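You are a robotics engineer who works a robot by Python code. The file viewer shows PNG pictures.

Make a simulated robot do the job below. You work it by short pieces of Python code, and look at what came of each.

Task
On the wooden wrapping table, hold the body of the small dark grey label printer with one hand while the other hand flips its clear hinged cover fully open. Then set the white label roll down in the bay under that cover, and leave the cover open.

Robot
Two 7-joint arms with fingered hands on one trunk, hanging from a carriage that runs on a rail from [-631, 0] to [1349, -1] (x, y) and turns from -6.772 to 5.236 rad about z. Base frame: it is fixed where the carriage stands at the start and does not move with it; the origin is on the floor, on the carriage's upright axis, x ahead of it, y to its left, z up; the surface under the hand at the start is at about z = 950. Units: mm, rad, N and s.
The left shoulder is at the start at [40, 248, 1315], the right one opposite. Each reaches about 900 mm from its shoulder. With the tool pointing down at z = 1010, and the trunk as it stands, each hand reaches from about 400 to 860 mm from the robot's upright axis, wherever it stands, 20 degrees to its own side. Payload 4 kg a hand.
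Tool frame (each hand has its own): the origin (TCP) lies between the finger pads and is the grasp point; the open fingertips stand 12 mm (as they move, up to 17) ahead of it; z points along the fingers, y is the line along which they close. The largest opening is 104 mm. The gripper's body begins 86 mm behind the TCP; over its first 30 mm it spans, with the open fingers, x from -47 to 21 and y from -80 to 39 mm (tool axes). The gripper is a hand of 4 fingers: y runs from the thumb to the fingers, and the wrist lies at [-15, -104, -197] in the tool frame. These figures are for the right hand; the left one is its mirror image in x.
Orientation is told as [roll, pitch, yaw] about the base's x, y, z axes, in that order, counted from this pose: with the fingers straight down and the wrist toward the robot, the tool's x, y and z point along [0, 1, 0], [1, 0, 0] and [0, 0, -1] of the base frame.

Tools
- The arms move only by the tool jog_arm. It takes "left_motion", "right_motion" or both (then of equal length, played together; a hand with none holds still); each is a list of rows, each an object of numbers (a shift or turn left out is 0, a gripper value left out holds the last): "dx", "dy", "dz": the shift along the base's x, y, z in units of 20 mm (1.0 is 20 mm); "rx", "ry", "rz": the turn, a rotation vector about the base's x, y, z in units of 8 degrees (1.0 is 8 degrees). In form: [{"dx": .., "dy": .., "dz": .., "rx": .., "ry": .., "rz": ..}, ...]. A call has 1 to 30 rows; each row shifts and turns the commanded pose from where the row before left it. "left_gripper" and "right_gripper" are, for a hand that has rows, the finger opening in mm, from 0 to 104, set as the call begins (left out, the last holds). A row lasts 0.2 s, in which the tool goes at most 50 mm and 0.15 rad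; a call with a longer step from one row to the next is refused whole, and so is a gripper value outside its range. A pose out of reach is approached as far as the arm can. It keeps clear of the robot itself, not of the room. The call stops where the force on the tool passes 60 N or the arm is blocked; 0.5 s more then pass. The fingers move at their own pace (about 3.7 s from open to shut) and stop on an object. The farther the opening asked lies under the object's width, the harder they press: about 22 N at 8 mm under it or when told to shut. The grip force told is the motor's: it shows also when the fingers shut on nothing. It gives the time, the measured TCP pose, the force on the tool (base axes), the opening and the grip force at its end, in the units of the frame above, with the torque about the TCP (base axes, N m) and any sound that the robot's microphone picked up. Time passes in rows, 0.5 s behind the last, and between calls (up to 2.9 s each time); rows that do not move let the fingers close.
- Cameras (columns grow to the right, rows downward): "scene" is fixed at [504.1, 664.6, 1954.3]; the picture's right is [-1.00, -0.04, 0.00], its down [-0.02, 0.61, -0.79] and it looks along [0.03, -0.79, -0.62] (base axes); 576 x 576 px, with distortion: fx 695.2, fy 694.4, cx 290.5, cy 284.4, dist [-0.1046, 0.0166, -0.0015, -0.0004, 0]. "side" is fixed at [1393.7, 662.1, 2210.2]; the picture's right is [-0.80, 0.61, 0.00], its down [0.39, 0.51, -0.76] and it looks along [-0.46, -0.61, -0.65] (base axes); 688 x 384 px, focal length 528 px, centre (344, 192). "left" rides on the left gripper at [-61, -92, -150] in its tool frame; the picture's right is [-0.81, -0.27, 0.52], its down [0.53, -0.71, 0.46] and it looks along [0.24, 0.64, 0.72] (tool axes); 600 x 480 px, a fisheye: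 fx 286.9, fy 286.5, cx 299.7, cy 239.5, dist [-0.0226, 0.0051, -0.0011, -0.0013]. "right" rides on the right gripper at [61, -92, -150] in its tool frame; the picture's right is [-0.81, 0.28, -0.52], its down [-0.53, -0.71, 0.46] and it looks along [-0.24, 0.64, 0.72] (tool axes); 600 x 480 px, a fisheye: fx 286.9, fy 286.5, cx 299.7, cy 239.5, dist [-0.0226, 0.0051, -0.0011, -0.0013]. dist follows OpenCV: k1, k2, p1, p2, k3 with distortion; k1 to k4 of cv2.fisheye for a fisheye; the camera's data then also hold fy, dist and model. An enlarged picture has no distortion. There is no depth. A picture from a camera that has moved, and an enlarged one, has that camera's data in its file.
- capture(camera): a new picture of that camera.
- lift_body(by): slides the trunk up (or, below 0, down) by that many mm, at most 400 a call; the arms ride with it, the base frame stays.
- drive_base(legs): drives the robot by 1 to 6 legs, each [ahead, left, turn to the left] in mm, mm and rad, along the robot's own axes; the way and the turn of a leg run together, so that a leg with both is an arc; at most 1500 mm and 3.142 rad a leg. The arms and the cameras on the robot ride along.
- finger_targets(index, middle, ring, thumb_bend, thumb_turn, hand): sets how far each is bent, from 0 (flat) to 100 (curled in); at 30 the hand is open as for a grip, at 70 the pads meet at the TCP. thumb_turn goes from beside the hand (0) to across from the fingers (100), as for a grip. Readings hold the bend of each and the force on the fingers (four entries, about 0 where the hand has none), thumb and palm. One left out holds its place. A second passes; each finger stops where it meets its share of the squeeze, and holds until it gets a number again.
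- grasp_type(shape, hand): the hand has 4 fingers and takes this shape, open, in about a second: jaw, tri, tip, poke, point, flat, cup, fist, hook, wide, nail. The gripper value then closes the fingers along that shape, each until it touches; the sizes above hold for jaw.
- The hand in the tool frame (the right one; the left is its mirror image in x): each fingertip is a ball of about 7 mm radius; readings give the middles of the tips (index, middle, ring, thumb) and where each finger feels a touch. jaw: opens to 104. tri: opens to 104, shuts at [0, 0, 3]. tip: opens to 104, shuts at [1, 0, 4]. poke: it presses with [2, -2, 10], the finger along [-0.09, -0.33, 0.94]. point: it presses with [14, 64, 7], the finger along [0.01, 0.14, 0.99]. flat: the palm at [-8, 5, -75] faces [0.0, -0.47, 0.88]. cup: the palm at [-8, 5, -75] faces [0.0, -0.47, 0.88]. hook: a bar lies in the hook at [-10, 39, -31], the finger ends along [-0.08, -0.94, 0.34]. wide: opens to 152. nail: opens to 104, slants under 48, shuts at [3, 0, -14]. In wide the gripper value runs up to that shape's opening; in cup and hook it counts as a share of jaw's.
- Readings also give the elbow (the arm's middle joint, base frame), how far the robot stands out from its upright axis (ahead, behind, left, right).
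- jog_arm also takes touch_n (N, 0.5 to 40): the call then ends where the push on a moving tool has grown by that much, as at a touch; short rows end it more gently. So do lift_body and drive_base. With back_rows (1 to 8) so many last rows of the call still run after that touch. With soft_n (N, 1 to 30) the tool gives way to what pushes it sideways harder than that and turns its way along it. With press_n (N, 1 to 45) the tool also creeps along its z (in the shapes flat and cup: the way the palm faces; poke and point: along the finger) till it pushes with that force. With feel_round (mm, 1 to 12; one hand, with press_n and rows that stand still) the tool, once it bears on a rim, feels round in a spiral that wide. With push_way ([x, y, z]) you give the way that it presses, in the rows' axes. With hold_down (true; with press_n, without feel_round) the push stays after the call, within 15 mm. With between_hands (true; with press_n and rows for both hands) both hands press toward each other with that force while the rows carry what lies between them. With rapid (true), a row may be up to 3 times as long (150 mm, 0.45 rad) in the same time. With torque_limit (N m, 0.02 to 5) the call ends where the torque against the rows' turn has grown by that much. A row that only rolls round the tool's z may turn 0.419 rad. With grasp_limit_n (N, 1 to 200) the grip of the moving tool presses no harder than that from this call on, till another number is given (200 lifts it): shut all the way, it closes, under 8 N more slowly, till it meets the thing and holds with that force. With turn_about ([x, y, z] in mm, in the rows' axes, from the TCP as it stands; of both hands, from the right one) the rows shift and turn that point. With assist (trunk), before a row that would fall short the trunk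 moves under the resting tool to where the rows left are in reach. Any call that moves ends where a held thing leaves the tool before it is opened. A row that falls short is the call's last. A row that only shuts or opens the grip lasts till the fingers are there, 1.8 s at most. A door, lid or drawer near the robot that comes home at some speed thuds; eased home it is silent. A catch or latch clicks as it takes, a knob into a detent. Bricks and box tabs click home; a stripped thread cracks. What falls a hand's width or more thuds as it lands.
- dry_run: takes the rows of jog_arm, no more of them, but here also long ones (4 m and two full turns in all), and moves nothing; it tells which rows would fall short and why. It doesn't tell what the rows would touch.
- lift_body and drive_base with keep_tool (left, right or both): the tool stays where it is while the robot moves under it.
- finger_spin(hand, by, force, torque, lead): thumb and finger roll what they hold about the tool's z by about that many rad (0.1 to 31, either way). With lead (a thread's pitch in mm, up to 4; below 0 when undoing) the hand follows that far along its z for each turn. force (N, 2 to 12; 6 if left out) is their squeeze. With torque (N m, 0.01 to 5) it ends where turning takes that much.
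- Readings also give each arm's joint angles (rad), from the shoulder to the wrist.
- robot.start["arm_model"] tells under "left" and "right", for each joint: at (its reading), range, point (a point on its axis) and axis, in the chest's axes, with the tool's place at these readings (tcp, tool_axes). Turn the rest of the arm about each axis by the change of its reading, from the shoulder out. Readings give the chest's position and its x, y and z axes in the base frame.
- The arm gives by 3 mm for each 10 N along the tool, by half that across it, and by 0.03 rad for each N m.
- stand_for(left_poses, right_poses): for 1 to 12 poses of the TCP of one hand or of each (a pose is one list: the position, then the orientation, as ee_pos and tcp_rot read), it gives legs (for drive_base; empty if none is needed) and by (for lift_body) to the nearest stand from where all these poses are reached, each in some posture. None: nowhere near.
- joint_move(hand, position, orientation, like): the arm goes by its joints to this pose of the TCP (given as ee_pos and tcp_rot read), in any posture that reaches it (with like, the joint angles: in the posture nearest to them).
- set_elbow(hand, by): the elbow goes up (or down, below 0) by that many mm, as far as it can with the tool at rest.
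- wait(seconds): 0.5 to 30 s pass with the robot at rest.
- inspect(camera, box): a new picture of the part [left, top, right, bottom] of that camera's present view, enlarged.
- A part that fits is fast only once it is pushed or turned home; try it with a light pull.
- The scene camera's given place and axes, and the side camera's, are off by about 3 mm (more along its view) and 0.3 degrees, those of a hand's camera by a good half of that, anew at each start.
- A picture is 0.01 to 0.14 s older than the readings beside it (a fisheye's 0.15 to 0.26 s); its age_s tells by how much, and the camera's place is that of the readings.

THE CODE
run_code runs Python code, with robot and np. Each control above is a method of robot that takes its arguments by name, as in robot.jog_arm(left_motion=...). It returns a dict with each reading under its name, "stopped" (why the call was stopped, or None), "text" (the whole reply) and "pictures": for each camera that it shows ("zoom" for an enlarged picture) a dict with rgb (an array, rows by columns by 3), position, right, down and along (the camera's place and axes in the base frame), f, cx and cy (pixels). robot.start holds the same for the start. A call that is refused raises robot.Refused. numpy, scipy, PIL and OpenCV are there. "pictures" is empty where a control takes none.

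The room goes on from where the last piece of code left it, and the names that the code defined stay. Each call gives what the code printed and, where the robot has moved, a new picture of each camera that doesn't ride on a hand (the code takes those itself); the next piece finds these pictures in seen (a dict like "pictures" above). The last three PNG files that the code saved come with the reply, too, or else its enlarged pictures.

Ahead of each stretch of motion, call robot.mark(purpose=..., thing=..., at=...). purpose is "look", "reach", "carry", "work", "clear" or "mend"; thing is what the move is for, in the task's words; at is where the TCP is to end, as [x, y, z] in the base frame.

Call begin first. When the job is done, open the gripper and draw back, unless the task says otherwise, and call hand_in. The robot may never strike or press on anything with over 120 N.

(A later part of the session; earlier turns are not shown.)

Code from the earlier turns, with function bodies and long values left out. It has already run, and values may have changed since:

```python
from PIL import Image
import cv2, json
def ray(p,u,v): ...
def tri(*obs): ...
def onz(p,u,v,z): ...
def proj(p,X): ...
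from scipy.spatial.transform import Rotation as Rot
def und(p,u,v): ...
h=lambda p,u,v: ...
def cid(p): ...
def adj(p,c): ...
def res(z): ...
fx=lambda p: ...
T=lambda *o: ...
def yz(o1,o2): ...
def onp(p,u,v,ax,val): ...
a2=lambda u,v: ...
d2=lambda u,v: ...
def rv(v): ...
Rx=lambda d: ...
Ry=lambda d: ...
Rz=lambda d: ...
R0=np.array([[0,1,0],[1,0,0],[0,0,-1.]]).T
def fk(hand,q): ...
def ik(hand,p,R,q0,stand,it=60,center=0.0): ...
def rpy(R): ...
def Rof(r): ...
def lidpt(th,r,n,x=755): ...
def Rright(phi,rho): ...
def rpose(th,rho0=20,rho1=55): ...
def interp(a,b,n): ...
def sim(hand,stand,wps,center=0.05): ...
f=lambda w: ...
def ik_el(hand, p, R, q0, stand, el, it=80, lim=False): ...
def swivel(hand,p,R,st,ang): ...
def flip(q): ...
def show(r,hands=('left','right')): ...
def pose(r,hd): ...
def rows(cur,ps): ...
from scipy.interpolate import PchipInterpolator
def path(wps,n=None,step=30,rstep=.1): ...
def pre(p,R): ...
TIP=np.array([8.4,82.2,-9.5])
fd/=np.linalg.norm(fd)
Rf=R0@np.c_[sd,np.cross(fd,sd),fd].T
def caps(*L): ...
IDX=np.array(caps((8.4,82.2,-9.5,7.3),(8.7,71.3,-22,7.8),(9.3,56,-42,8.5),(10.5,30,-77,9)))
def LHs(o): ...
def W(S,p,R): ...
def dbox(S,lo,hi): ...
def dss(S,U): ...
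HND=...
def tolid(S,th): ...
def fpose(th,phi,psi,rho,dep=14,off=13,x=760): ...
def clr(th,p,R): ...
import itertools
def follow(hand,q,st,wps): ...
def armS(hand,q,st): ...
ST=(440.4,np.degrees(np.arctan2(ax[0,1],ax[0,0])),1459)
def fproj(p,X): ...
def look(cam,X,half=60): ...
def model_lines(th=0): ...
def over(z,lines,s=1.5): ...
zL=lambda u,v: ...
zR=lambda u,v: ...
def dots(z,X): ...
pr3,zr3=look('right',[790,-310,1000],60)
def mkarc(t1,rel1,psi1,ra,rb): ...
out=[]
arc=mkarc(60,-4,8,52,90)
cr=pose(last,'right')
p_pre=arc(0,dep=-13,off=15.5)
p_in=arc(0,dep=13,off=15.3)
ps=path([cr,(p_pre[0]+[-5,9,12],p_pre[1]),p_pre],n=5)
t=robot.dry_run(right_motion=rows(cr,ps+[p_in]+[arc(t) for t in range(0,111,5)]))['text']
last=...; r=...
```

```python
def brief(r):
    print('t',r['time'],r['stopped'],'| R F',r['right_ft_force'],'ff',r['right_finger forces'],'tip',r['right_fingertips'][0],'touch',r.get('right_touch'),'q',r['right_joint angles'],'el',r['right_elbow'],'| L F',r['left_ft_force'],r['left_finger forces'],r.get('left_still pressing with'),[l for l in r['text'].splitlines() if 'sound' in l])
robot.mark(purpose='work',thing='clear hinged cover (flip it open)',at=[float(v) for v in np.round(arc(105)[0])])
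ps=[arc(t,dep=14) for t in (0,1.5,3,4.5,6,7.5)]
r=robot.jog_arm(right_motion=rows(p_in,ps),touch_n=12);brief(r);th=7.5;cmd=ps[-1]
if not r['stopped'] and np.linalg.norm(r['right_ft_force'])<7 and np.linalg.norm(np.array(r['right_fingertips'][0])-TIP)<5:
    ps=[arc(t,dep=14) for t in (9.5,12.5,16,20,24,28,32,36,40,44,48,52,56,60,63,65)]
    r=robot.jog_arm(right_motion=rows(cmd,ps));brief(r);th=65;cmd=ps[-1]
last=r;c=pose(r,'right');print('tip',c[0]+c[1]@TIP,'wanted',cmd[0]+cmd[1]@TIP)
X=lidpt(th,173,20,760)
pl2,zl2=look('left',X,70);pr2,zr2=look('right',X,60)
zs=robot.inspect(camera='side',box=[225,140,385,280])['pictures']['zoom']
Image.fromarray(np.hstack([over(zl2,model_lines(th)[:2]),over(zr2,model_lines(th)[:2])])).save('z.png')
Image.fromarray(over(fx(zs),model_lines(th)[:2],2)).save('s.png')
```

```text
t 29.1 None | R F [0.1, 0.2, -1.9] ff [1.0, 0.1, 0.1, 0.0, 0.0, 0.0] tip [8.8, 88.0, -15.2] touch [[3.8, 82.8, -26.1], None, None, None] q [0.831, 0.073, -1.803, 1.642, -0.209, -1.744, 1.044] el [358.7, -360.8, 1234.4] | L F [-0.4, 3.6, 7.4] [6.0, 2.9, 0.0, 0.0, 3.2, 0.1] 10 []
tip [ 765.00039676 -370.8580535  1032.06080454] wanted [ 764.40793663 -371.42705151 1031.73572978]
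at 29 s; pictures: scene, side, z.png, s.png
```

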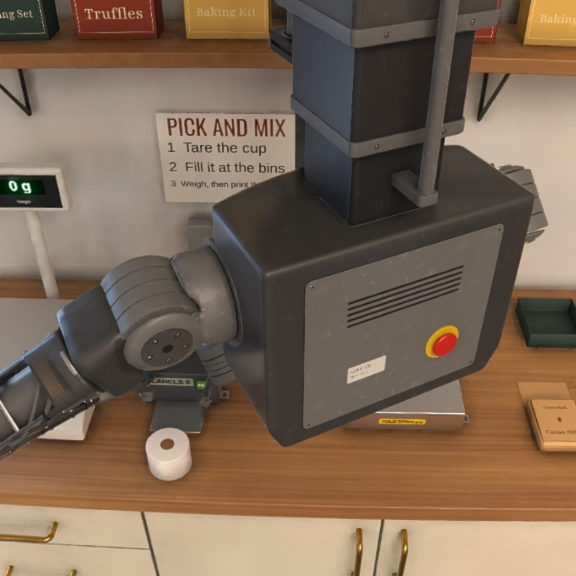

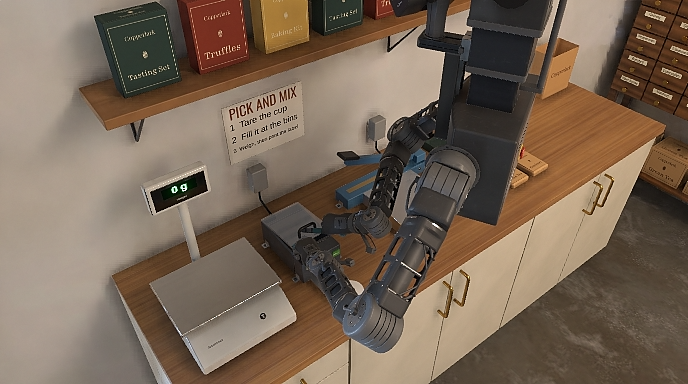

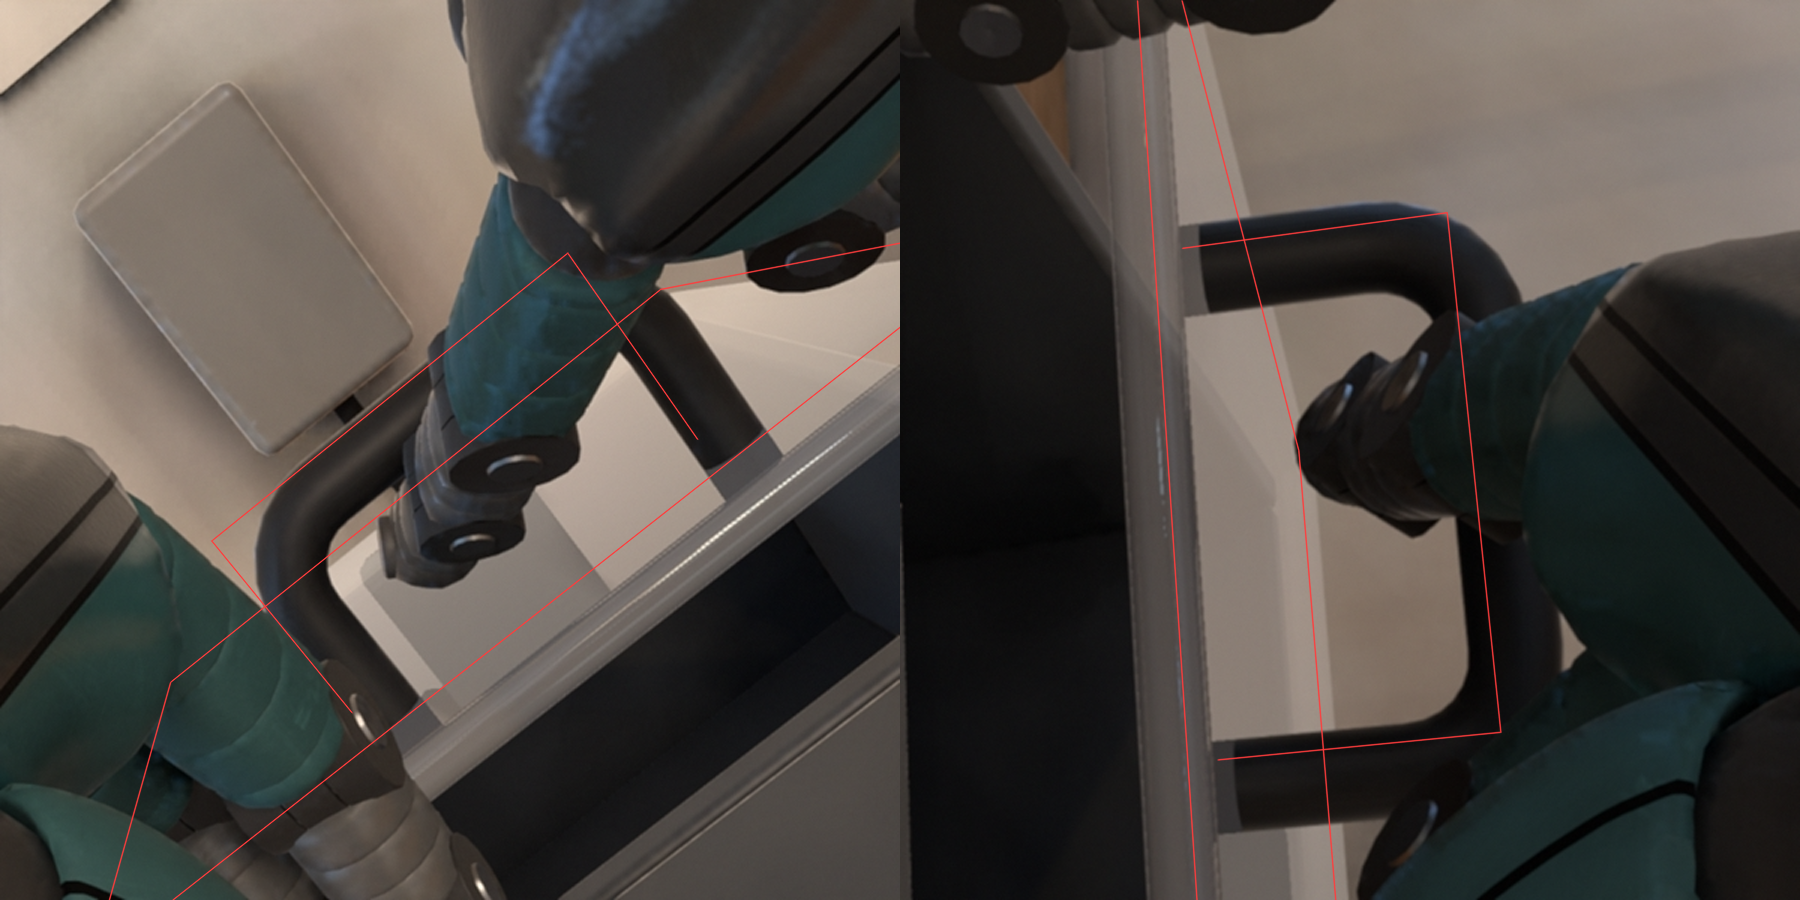

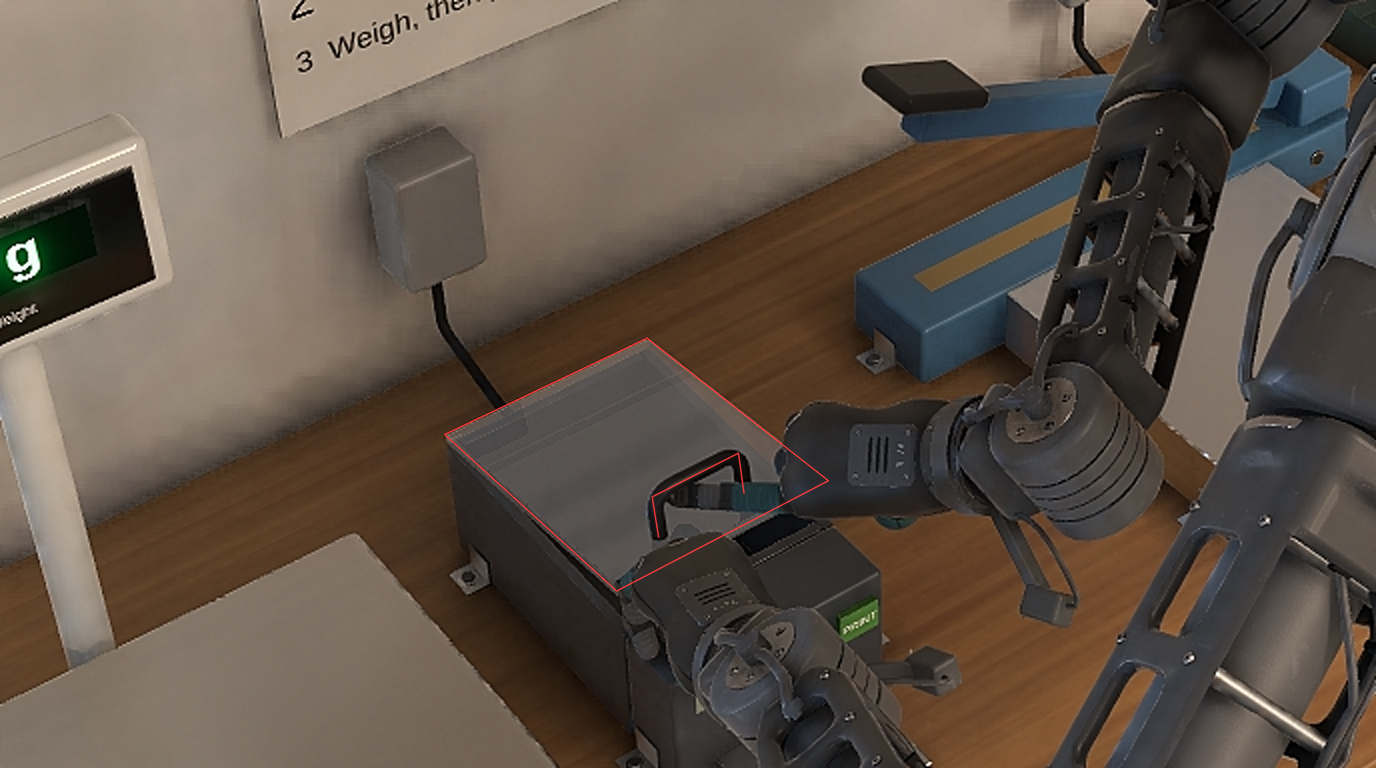

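```python
print(last['text'])
now=robot.capture(camera='right')['pictures']['right']
cr_=lambda p:cv2.resize(p['rgb'][150:250,285:385],None,fx=7,fy=7,interpolation=cv2.INTER_CUBIC)
Image.fromarray(np.hstack([cr_(pr3),cr_(now)])).save('z.png')
c=pose(last,'right');print((fproj(now,np.array([TIP,last['right_fingertips'][0]])@c[1].T+c[0])-[285,150])*7)
```

```text
time: 29.1
left_ee_pos: [807.3, -294.6, 993.2]
left_tcp_rot: [0.004, -0.412, -1.753]
left_ft_force: [-0.4, 3.6, 7.4]
left_still pressing with: 10
left_wrist_torque: [-0.13, 0.05, 0.01]
left_opening: 26.0
left_gripper_force: 4.8
left_shape: jaw
left_bend: [63.0, 62.0, 65.0, 60.0, 100.0]
left_finger forces: [6.0, 2.9, 0.0, 0.0, 3.2, 0.1]
left_fingertips: [[-5.8, 17.0, 3.4], [11.7, 17.8, 3.0], [27.0, 13.8, -0.4], [-0.9, -18.0, 1.7]]
left_touch: [[-9.6, 17.0, 10.9], [8.4, 16.3, 11.0], -, [0.2, -11.7, 3.9]]
left_joint angles: [0.175, 1.101, -0.976, 1.974, -0.246, -0.194, 1.098]
left_elbow: [943.1, 172.9, 1295.7]
right_ee_pos: [690.7, -337.3, 1015.6]
right_tcp_rot: [-0.713, -0.181, -0.579]
right_ft_force: [0.1, 0.2, -1.9]
right_wrist_torque: [0.04, 0.09, 0.06]
right_opening: 133.6
right_gripper_force: 0.5
right_shape: fingers
right_bend: [8.0, 100.0, 100.0, 30.0, 97.0]
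right_finger forces: [1.0, 0.1, 0.1, 0.0, 0.0, 0.0]
right_fingertips: [[8.8, 88.0, -15.2], [-9.8, -7.2, -56.9], [-24.6, -10.7, -62.9], [0.3, -59.9, 1.5]]
right_touch: [[3.8, 82.8, -26.1], -, -, -]
right_joint angles: [0.831, 0.073, -1.803, 1.642, -0.209, -1.744, 1.044]
right_elbow: [358.7, -360.8, 1234.4]
right joints allow a turn about the tool's z of: [0.873, -2.967]
trunk travel left (down, up): [-581.0, 182.0]
robot x, y, heading: [441.8, 3.6, -1.081]
stands out: [493.0, 94.0, 606.0, 314.0]
chest position: [440.5, 0.3, 1458.6]
chest axes: [[0.4744, -0.8803, -0.0002], [0.8803, 0.4744, 0.0003], [-0.0002, -0.0003, 1.0]]
[[253.71550551 325.20899391]
 [290.2517274  265.41199835]]
at 29 s; pictures: z.png
```

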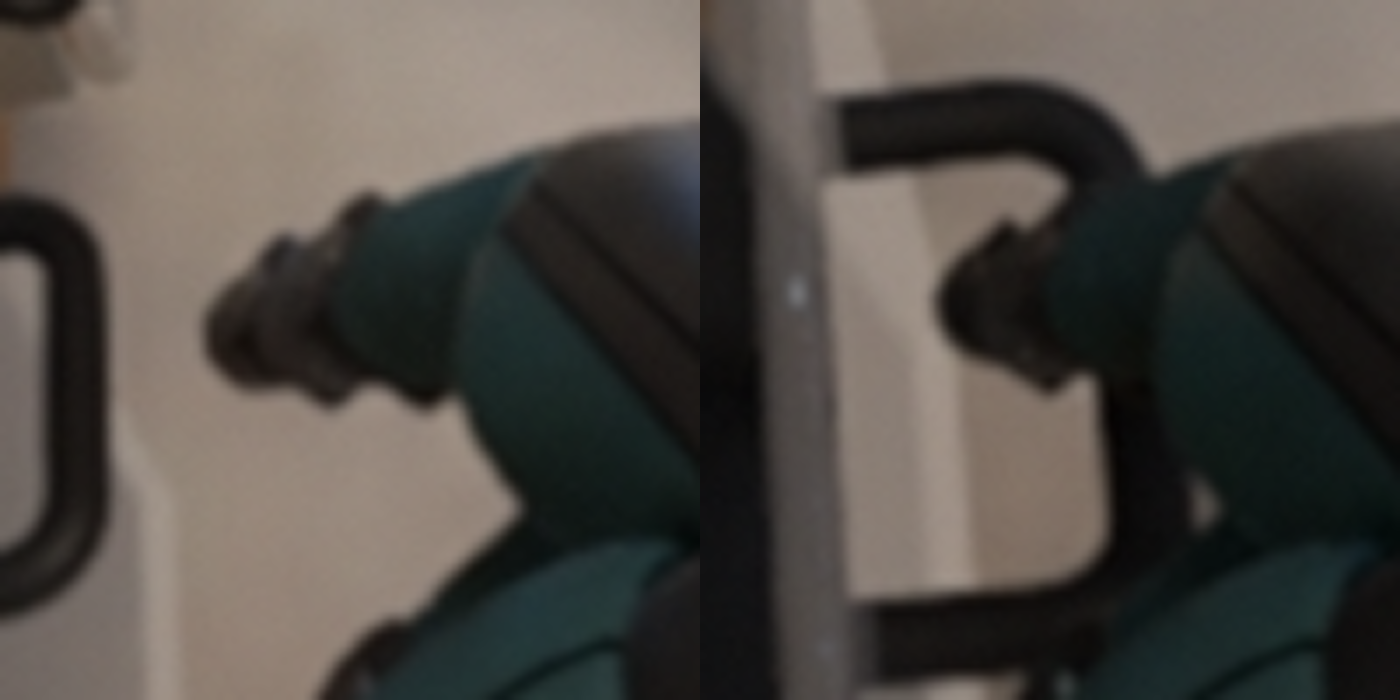

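```python
def sh(P,d):return (P[0]+np.array(d,float),P[1])
ps=[sh(arc(t,dep=d),[x,0,0]) for t,x,d in ((9,-5,14.5),(11,-9,15),(13.5,-12,15),(16,-13,15))]
r=robot.jog_arm(right_motion=rows(cmd,ps),touch_n=8);brief(r);cmd=ps[-1];th=16;last=r;print(r['right_bend'],r['right_gripper_force'])
def where(r):
    c=pose(r,'right');t=np.array(r['right_fingertips'][0]);m=np.array([10.5,30,-77]);d=c[1]@(t-m)/np.linalg.norm(t-m);X=c[0]+c[1]@t
    phi=np.degrees(np.arctan2(-d[2],-d[1]));n=np.array([0,-np.sin(np.radians(phi)),np.cos(np.radians(phi))])
    ts=np.arange(-2,135,.25);e=[abs((lidpt(a,173,34)-X)@n-13)+(1e3 if abs(a-phi)>50 else 0) for a in ts];a=ts[np.argmin(e)]
    dep=(X-lidpt(a,173,34))[1:]@d[1:]/(d[1:]@d[1:])
    print('tip',np.round(X,1),'phi',round(phi,1),'theta if on bar',a,'depth',round(dep,1),'x at bar',round(X[0]-dep*d[0],1));return a
def pics(th):
    X=lidpt(th,173,20,760)
    pl2,zl2=look('left',X,70);pr2,zr2=look('right',X,60)
    zs=robot.inspect(camera='side',box=[215,120,375,270])['pictures']['zoom']
    Image.fromarray(np.hstack([over(zl2,model_lines(th)[:2]),over(zr2,model_lines(th)[:2])])).save('z.png')
    Image.fromarray(over(fx(zs),model_lines(th)[:2],2)).save('s.png');return zl2,zr2,zs
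zz=pics(where(r))
```

```text
t 30.6 None | R F [-0.5, 0.7, -0.6] ff [1.2, 0.0, 0.0, 0.0, 0.0, 0.1] tip [13.1, 91.8, -21.0] touch [[6.2, 89.0, -31.2], None, None, None] q [0.829, 0.105, -1.721, 1.721, -0.155, -1.812, 1.1] el [350.3, -363.2, 1235.2] | L F [-0.9, 3.6, 9.2] [6.1, 2.8, 0.1, 0.0, 3.1, 0.1] 10 []
[4.0, 100.0, 100.0, 30.0, 97.0] 0.6
tip [ 763.9 -379.3 1062.7] phi 27.8 theta if on bar 17.5 depth 8.6 x at bar 760.5
at 31 s; pictures: scene, side, z.png, s.png
```

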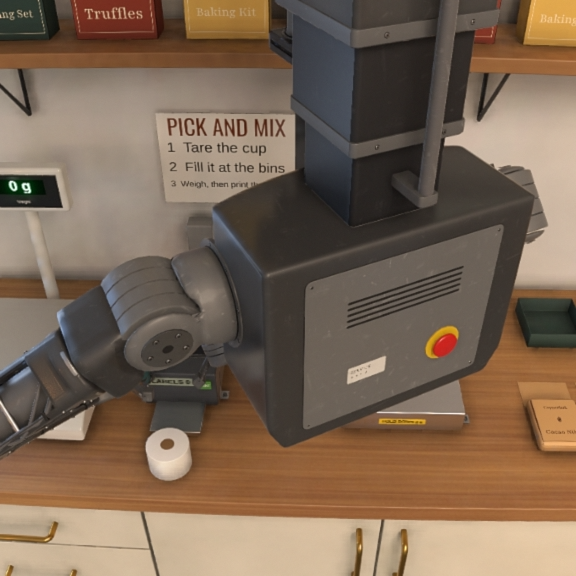

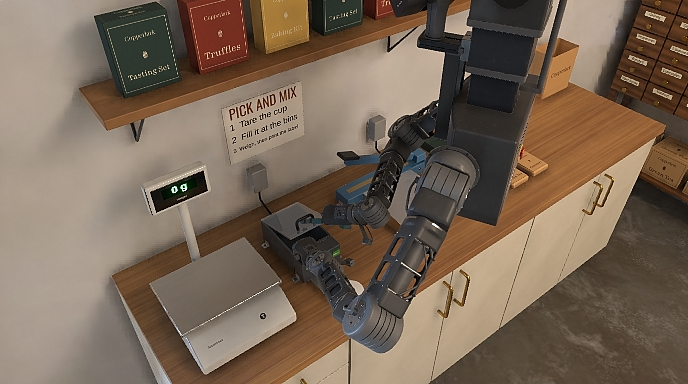

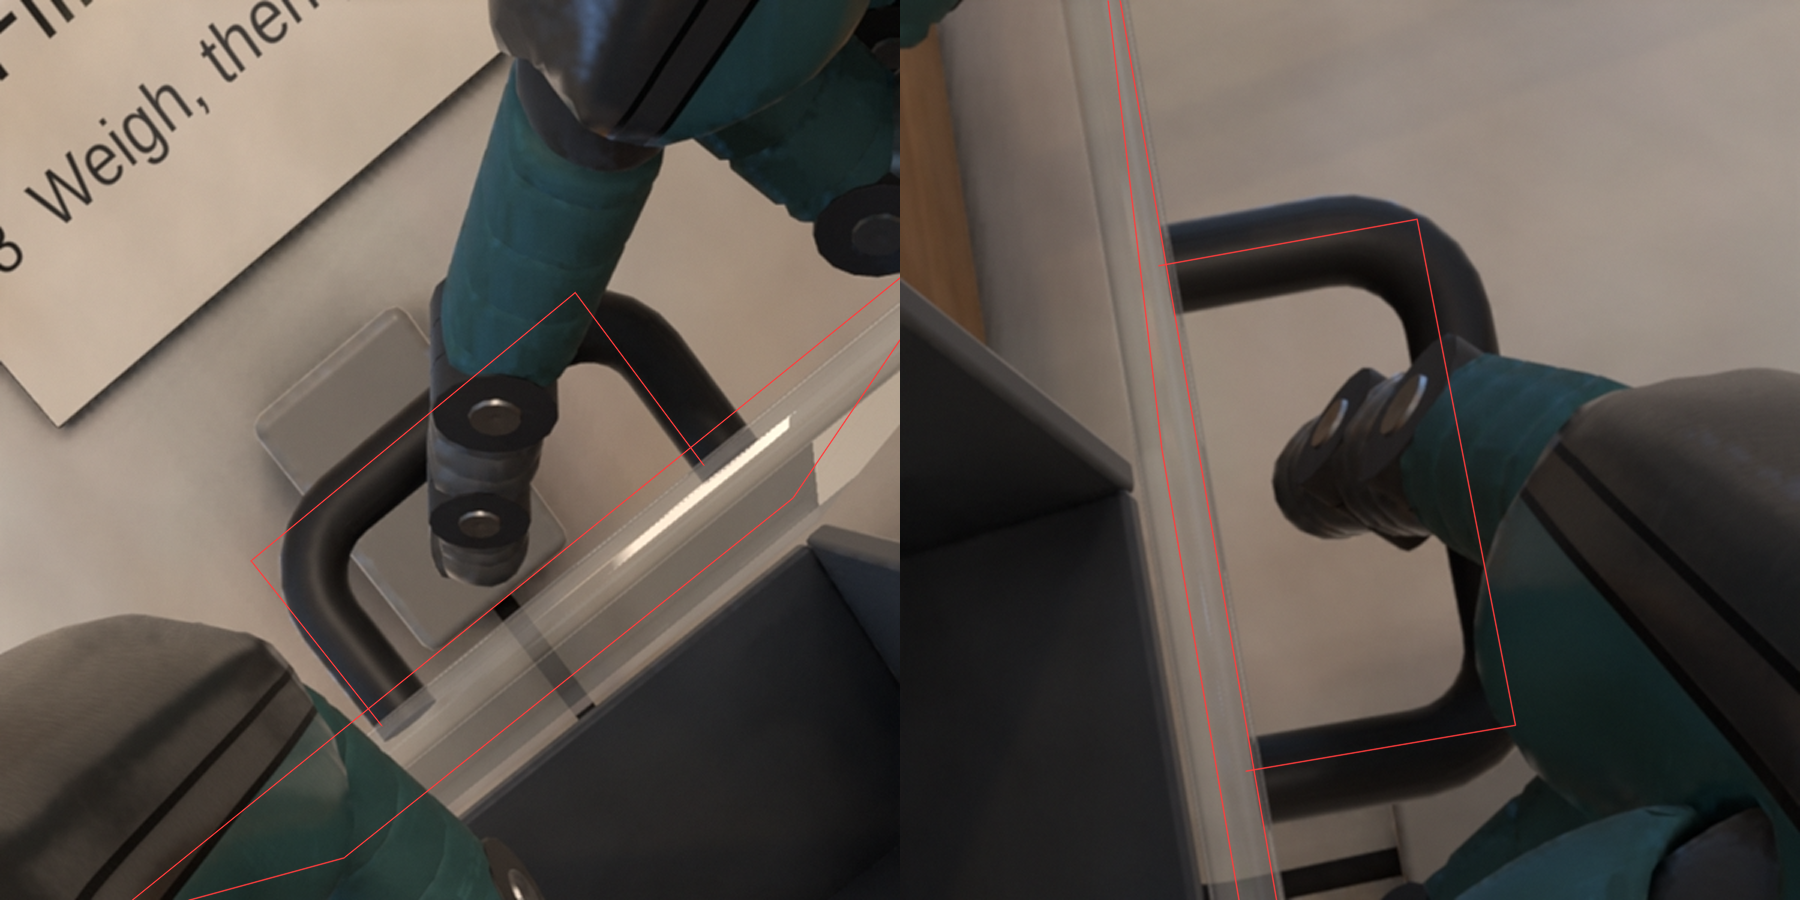

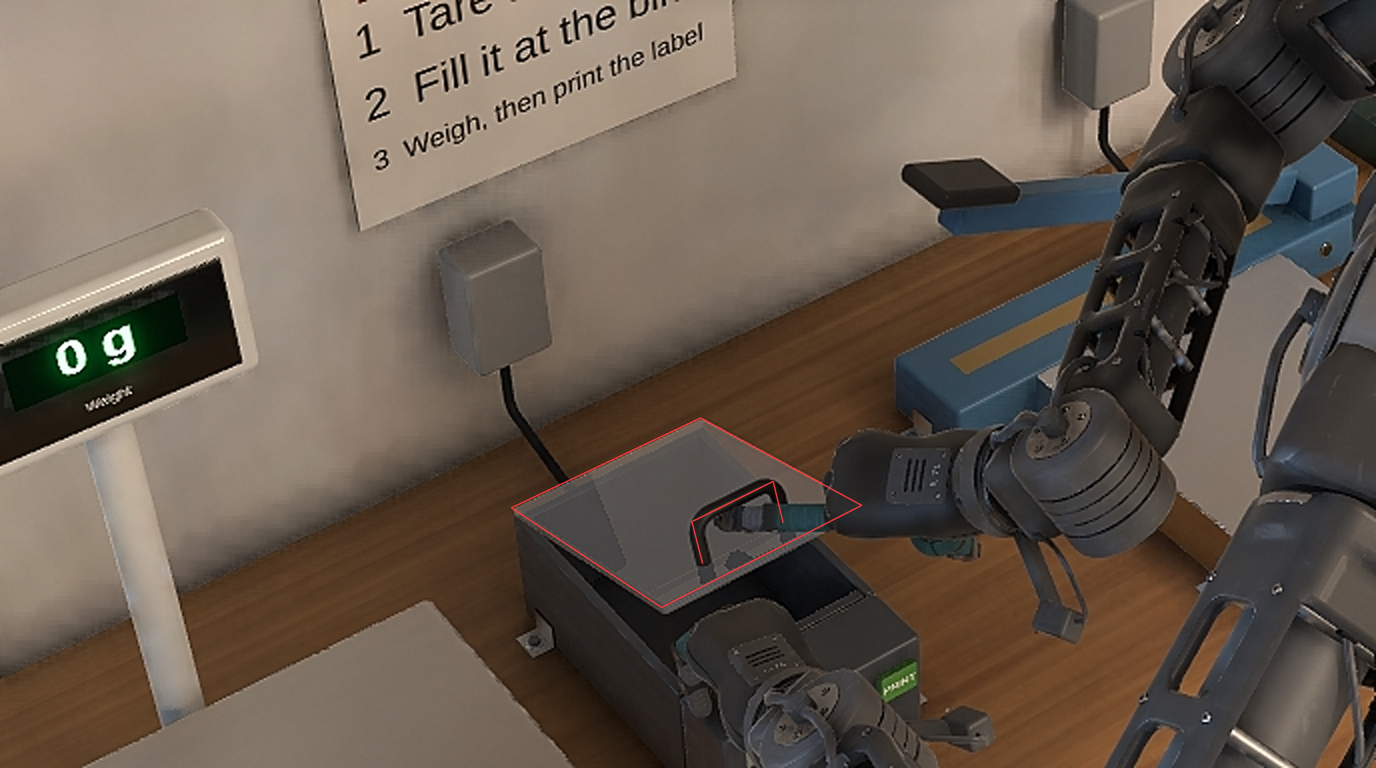

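```python
MCP=np.array([10.5,30,-77])
def setfinger(t):
    global TIP,fd,Rf,IDX
    TIP=np.array(t,float);fd=(TIP-MCP)/np.linalg.norm(TIP-MCP)
    sd=np.array([1,0,0.]);sd-=fd*(sd@fd);sd/=np.linalg.norm(sd);Rf=R0@np.c_[sd,np.cross(fd,sd),fd].T
    IDX=np.array(caps((*TIP,7.5),(*MCP,9)))
def angles(R):
    a=Rot.from_matrix(R@Rf.T).as_euler('XYZ',degrees=True);return a[0]+90,-a[1],-a[2]
setfinger(last['right_fingertips'][0]);a0=angles(cmd[1]);print(a0)
fr=PchipInterpolator([17.5,50,80,105,130],[a0[0]-17.5,2,-5,-11,-12]);fp=PchipInterpolator([17.5,55,105,130],[a0[1],18,24,24]);fo=PchipInterpolator([17.5,35,65,100,130],[a0[2],55,85,110,110])
fdp=PchipInterpolator([17.5,28,130],[9.5,15,15])
arc2=lambda th,dd=0,off=13:fpose(th,th+float(fr(th)),float(fp(th)),float(fo(th)),float(fdp(th))+dd,off)
print(arc2(17.5)[0]-cmd[0])
for t in (17.5,25,30,35,40,50,60,70,80,90,95,100,105,110):
    p,R=arc2(t);print(t,np.round(clr(t,p,R),1),np.round(p+R@[-15,-104,-197]))
_=follow('right',np.array(last['right_joint angles']),ST,[cmd]+[arc2(t) for t in (30,45,60,75,90,105)])
print(robot.dry_run(right_motion=rows(cmd,[arc2(t) for t in range(20,106,5)]))['text'])
```

```text
(np.float64(27.752333489663272), np.float64(23.20350609906466), np.float64(41.01485253773856))
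[-0.08607583 -0.69743522 -1.21069088]
17.5 [  6.2  29.3   8.2  51.   37.7 304.6  68.7] [ 647. -177. 1185.]
25 [  0.4  25.1   7.7  58.7  48.5 290.   76.6] [ 654. -201. 1222.]
30 [ -1.5  24.4   7.9  68.5  68.7 280.9  85.7] [ 658. -218. 1245.]
35 [ -1.4  24.1   8.2  80.8  90.8 271.5  97.2] [ 660. -236. 1268.]
40 [ -0.7  23.9   8.4  94.3 105.7 261.2 110. ] [ 662. -256. 1289.]
50 [  1.9  24.    9.  124.8 103.5 238.1 139.8] [ 664. -300. 1325.]
60 [  5.7  24.9   8.6 143.7 108.8 212.6 174.7] [ 664. -350. 1353.]
70 [  7.8  25.9   7.6 151.8 129.9 185.3 211.1] [ 659. -405. 1373.]
80 [  9.3  27.1   6.6 155.1 160.6 157.  249.2] [ 653. -462. 1383.]
90 [  9.7  27.6   5.2 154.9 196.2 116.8 285.9] [ 647. -517. 1384.]
95 [  9.7  27.4   4.5 154.7 214.   88.7 302.4] [ 644. -545. 1382.]
100 [  9.3  26.9   3.9 154.5 231.5  59.6 317.6] [ 643. -574. 1378.]
105 [  9.   26.6   3.5 154.3 249.2  28.8 332.5] [ 642. -605. 1372.]
110 [  8.9  26.4   3.4 154.1 267.3  -2.8 346.5] [ 642. -637. 1365.]
    right [ 0.81  0.1  -1.7   1.71 -0.18 -1.81  1.08] 0.0 [ 349. -359. 1231.] [ 647. -176. 1186.]
    right [ 0.74  0.14 -1.46  1.78 -0.06 -1.79  1.08] 0.0 [ 334. -356. 1222.] [ 658. -217. 1245.]
    right [ 0.7   0.13 -1.19  1.81  0.12 -1.79  1.14] 0.0 [ 331. -351. 1217.] [ 664. -277. 1308.]
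    right [ 0.7   0.11 -0.96  1.76  0.34 -1.77  1.27] 0.0 [ 336. -355. 1222.] [ 663. -350. 1354.]
    right [ 0.75  0.12 -0.79  1.64  0.59 -1.71  1.4 ] 0.0 [ 339. -370. 1237.] [ 656. -433. 1379.]
    right [ 0.83  0.12 -0.68  1.43  0.82 -1.64  1.5 ] 0.0 [ 344. -387. 1257.] [ 646. -517. 1384.]
    right [ 0.96  0.1  -0.62  1.09  1.04 -1.61  1.41] 0.0 [ 361. -407. 1294.] [ 642. -605. 1373.]
every row is in reach
right fingertips at the last pose, as now bent (base frame): [[765.0, -597.0, 1139.0], [722.0, -559.0, 1229.0], [705.0, -556.0, 1229.0], [755.0, -489.0, 1248.0]]
at 31 s; pictures: scene, side
```

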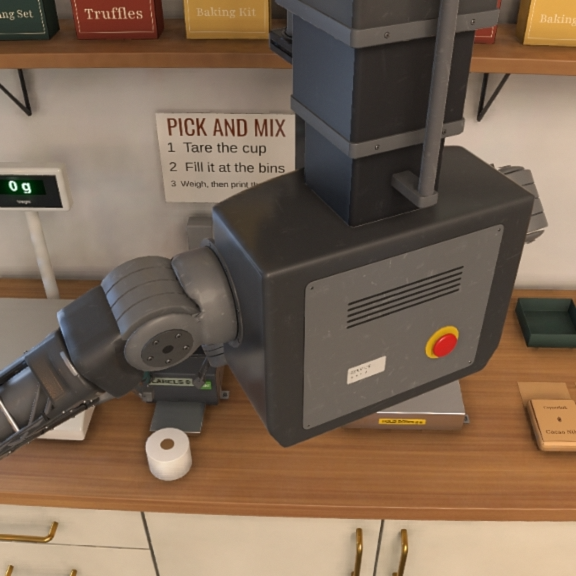

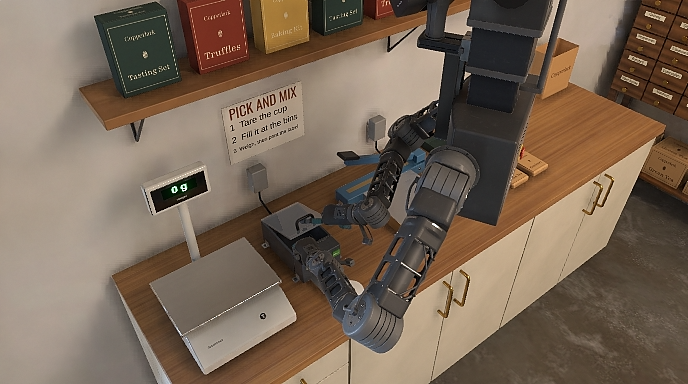

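```python
fp=PchipInterpolator([17.5,30,45,100,130],[a0[1],16,13,22,22]);fdp=PchipInterpolator([17.5,25,50,130],[9.5,12.5,15,15])
c=np.array([clr(t,*arc2(t)) for t in range(18,106,3)]).min(0);print(np.round(c,1))
ps=[arc2(t) for t in (19,21.5,24.5,28,32,36,40,44,48,52,56,60,64,68,71,73.5,75)]
t=robot.dry_run(right_motion=rows(cmd,ps))['text'];print(t)
if t.startswith('every') and c[0]>2:
    r=robot.jog_arm(right_motion=rows(cmd,ps));brief(r);cmd=ps[-1];last=r;print(r['right_bend'])
    zz=pics(where(r))
```

```text
[ 3.8 26.2  3.5 51.3 33.8 28.5 69. ]
every row is in reach
right fingertips at the last pose, as now bent (base frame): [[764.0, -514.0, 1151.0], [718.0, -446.0, 1222.0], [701.0, -447.0, 1224.0], [733.0, -371.0, 1200.0]]
t 34.5 None | R F [0.7, -0.4, 0.1] ff [0.6, 0.0, 0.0, 0.0, 0.0, 0.1] tip [18.2, 99.8, -38.4] touch [[16.7, 99.3, -55.5], None, None, None] q [0.909, 0.216, -0.983, 1.623, 0.773, -1.639, 1.545] el [327.5, -409.2, 1275.7] | L F [0.6, 3.7, 9.8] [6.8, 3.0, 0.1, 0.1, 3.4, 0.0] 10 []
[0.0, 100.0, 100.0, 30.0, 97.0]
tip [ 766.4 -527.2 1163.4] phi 56.9 theta if on bar 80.75 depth -1.3 x at bar 766.9
at 34 s; pictures: scene, side, z.png, s.png
```

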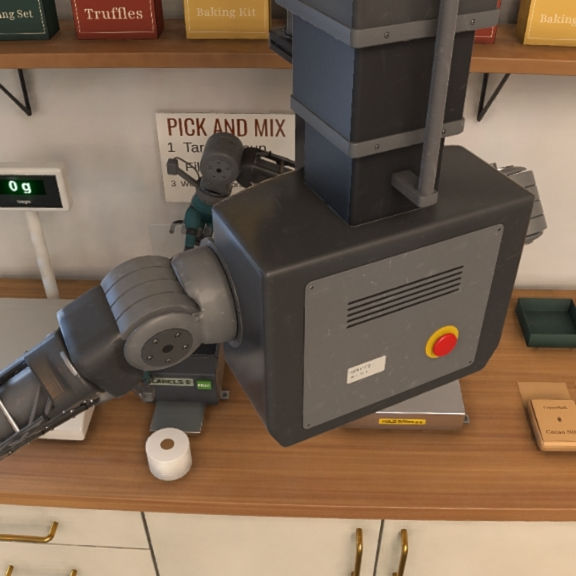

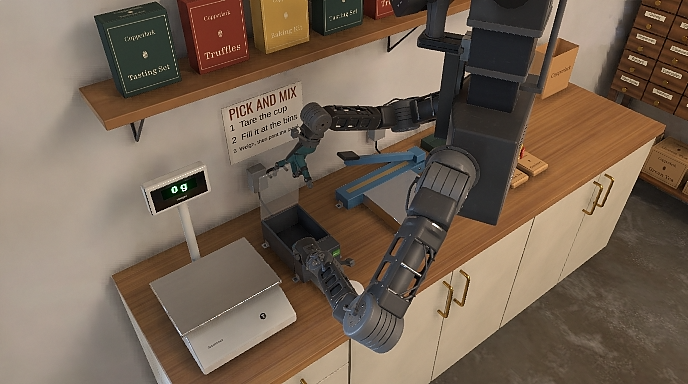

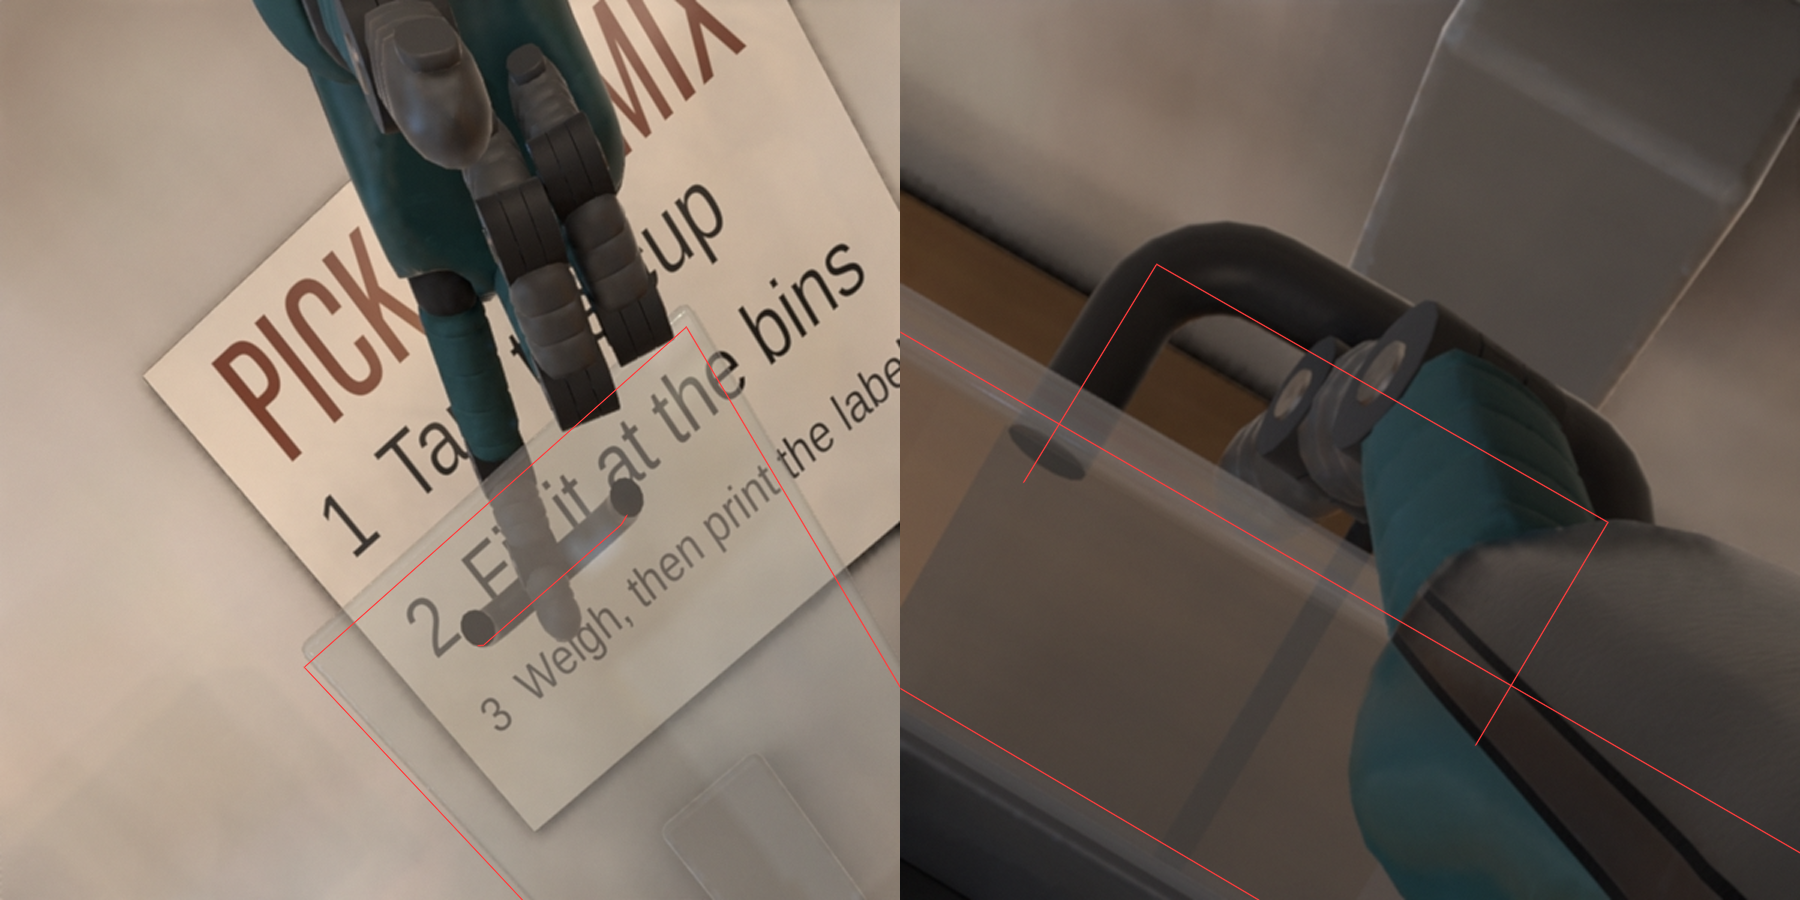

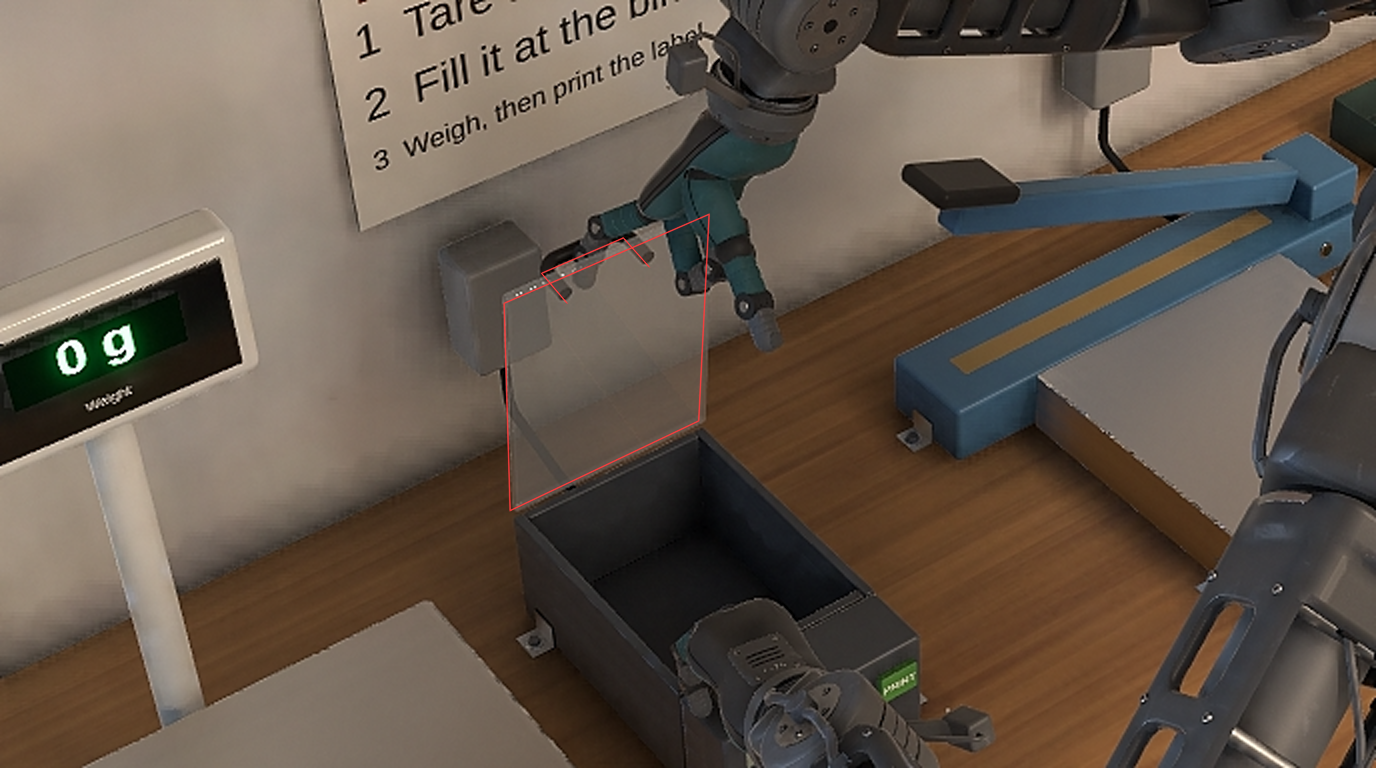

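```python
zl,zr,zs=zz
sS=lambda u,v:(fx(zs),(u-.5)/2,(v-.5)/2)
print('foot+x',tri(zL(478,628),zR(1047,452),sS(564,294)))
print('foot-x',tri(zL(626,497),sS(646,258)))
print('corner+x',tri(zL(302,650),sS(503,298)),'corner-x',tri(zL(686,306),sS(709,212)))
print('rear corner',onp(*h(zs,513,507),0,834),onp(*h(zs,703,418),0,686))
c=pose(last,'right');print('touch',c[0]+c[1]@last['right_touch'][0])
z3=robot.inspect(camera='side',box=[250,135,330,195])['pictures']['zoom']
Image.fromarray(cv2.resize(z3['rgb'],None,fx=2,fy=2,interpolation=cv2.INTER_CUBIC)).save('s.png')
X,e=tri(zR(1383,372),sS(594,226));print('PIP side',X,e,c[1].T@(X-c[0]))
X,e=tri(zL(558,618),sS(585,277));print('tip',X,e,c[1].T@(X-c[0]))
print('bay floor corner',onp(*h(zs,700,528),1,-524),onp(*h(zs,700,528),0,694))
```

```text
foot+x (array([ 788.2, -513.3, 1168.6]), [1.5, 0.8, 1.0])
foot-x (array([ 727.7, -514.2, 1168.5]), [1.2, 1.2])
corner+x (array([ 832.3, -507.5, 1191.5]), [1.2, 1.2]) corner-x (array([ 684.8, -504.6, 1191. ]), [1.6, 1.6])
rear corner [ 834.  -532.1 1000.2] [ 686.  -531.3  999.9]
touch [ 760.71784799 -535.38848538 1177.40713365]
PIP side [ 759.1 -520.7 1202.9] [0.8, 0.8] [ 22.89422492  74.2550538  -69.73508049]
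tip [ 764.9 -530.3 1159.9] [0.2, 0.2] [ 15.68678401 103.86079426 -37.3877015 ]
bay floor corner [ 699.2 -524.   909.9] [ 694.  -532.9  900.2]
at 34 s; pictures: s.png
```

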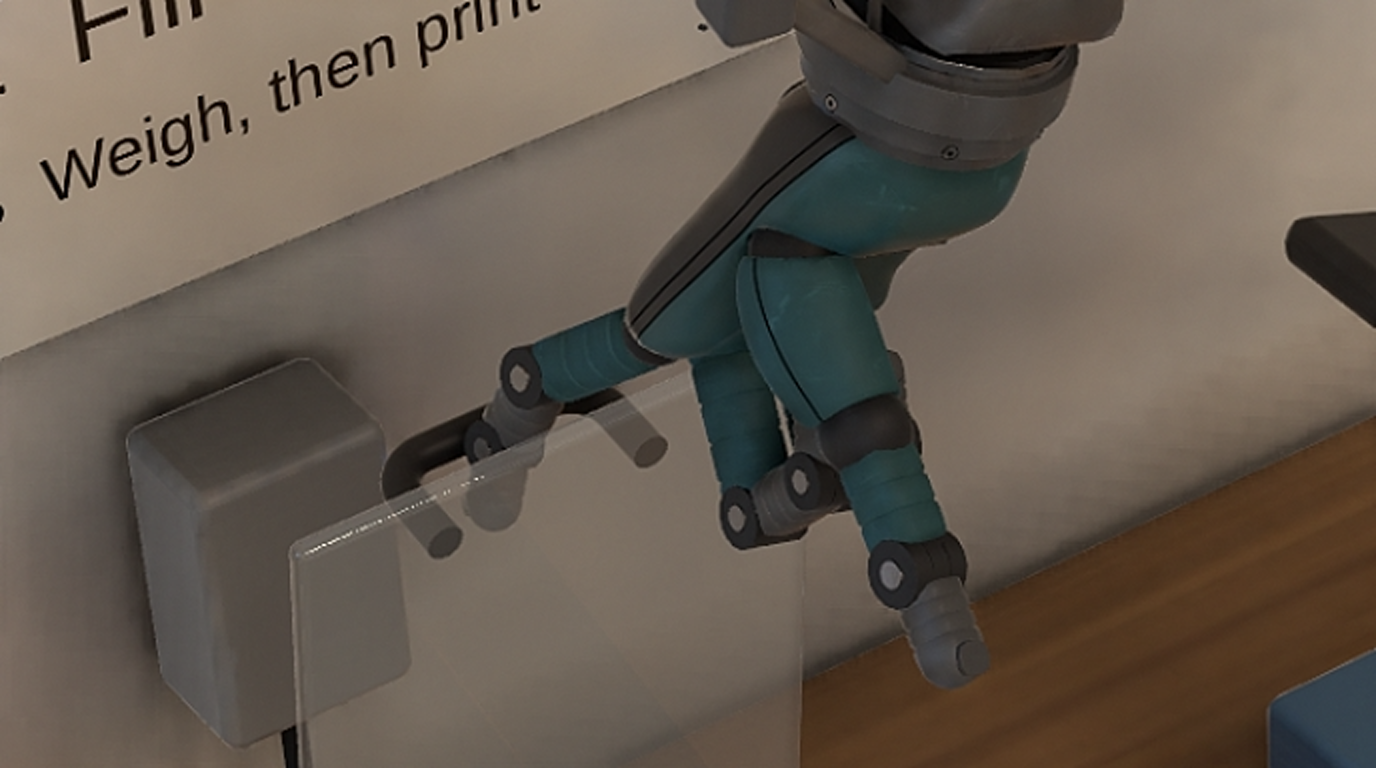

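```python
HY,HZ=-534.,994.2
base=cmd;tip0=base[0]+base[1]@np.array([17,100,-45.])
def arc3(d):
    Hn=np.array([0,HY,HZ]);k=-0.25*d
    R=Rx(k)@base[1];p=tip0+Rx(k)@(base[0]-tip0)-[0,0,min(2,d/4)]
    return Hn+Rx(d)@(p-Hn),Rx(d)@R
for d in (0,10,20,25,28,30):print(d,np.round(clr(82.4+d,*arc3(d)),1))
ps=[arc3(d) for d in np.linspace(0,20,11)[1:]]
t=robot.dry_run(right_motion=rows(cmd,ps))['text'];print(t)
if t.startswith('every'):
    r=robot.jog_arm(right_motion=rows(cmd,ps),touch_n=3.5);brief(r);cmd=pose(r,'right') if r['stopped'] else ps[-1];last=r;print(r['right_bend'])
    where(r);zz=pics(102)
    z3=robot.inspect(camera='side',box=[230,115,340,215])['pictures']['zoom']
    Image.fromarray(over(fx(z3),model_lines(102)[:2],2)).save('s.png')
```

```text
0 [ 21.4  40.6 -10.2 153.9 143.7 171.1 230.8]
10 [ 19.5  38.8 -10.1 152.4 175.9 143.3 260.3]
20 [ 19.3  38.3 -10.6 151.6 208.8  84.2 289.5]
25 [ 19.3  38.1 -10.3 151.2 224.6  55.  303.3]
28 [ 19.2  38.  -10.1 150.9 234.   37.6 311.2]
30 [ 19.3  37.9 -10.  150.7 240.1  26.2 316.4]
every row is in reach
right fingertips at the last pose, as now bent (base frame): [[766.0, -586.0, 1153.0], [717.0, -522.0, 1230.0], [701.0, -523.0, 1232.0], [733.0, -443.0, 1229.0]]
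t 38.0 stopped in row 10 (right hand): the force on the tool changed by as much as was asked; the commanded pose now lies on the row's line, as far along as the tool got | R F [0.5, 1.2, 0.1] ff [1.0, 0.0, 0.1, 0.0, 0.0, 0.0] tip [18.0, 83.6, -34.3] touch [[18.0, 93.4, -52.6], None, None, None] q [1.025, 0.192, -0.89, 1.267, 1.063, -1.616, 1.339] el [341.2, -422.4, 1309.4] | L F [0.9, 4.1, 10.7] [6.8, 3.0, 0.0, 0.1, 3.2, 0.1] 10 []
[8.0, 100.0, 100.0, 30.0, 97.0]
tip [ 764.5 -569.9 1162.1] phi 81.5 theta if on bar 95.0 depth -0.5 x at bar 764.7
at 38 s; pictures: scene, side, z.png, s.png
```

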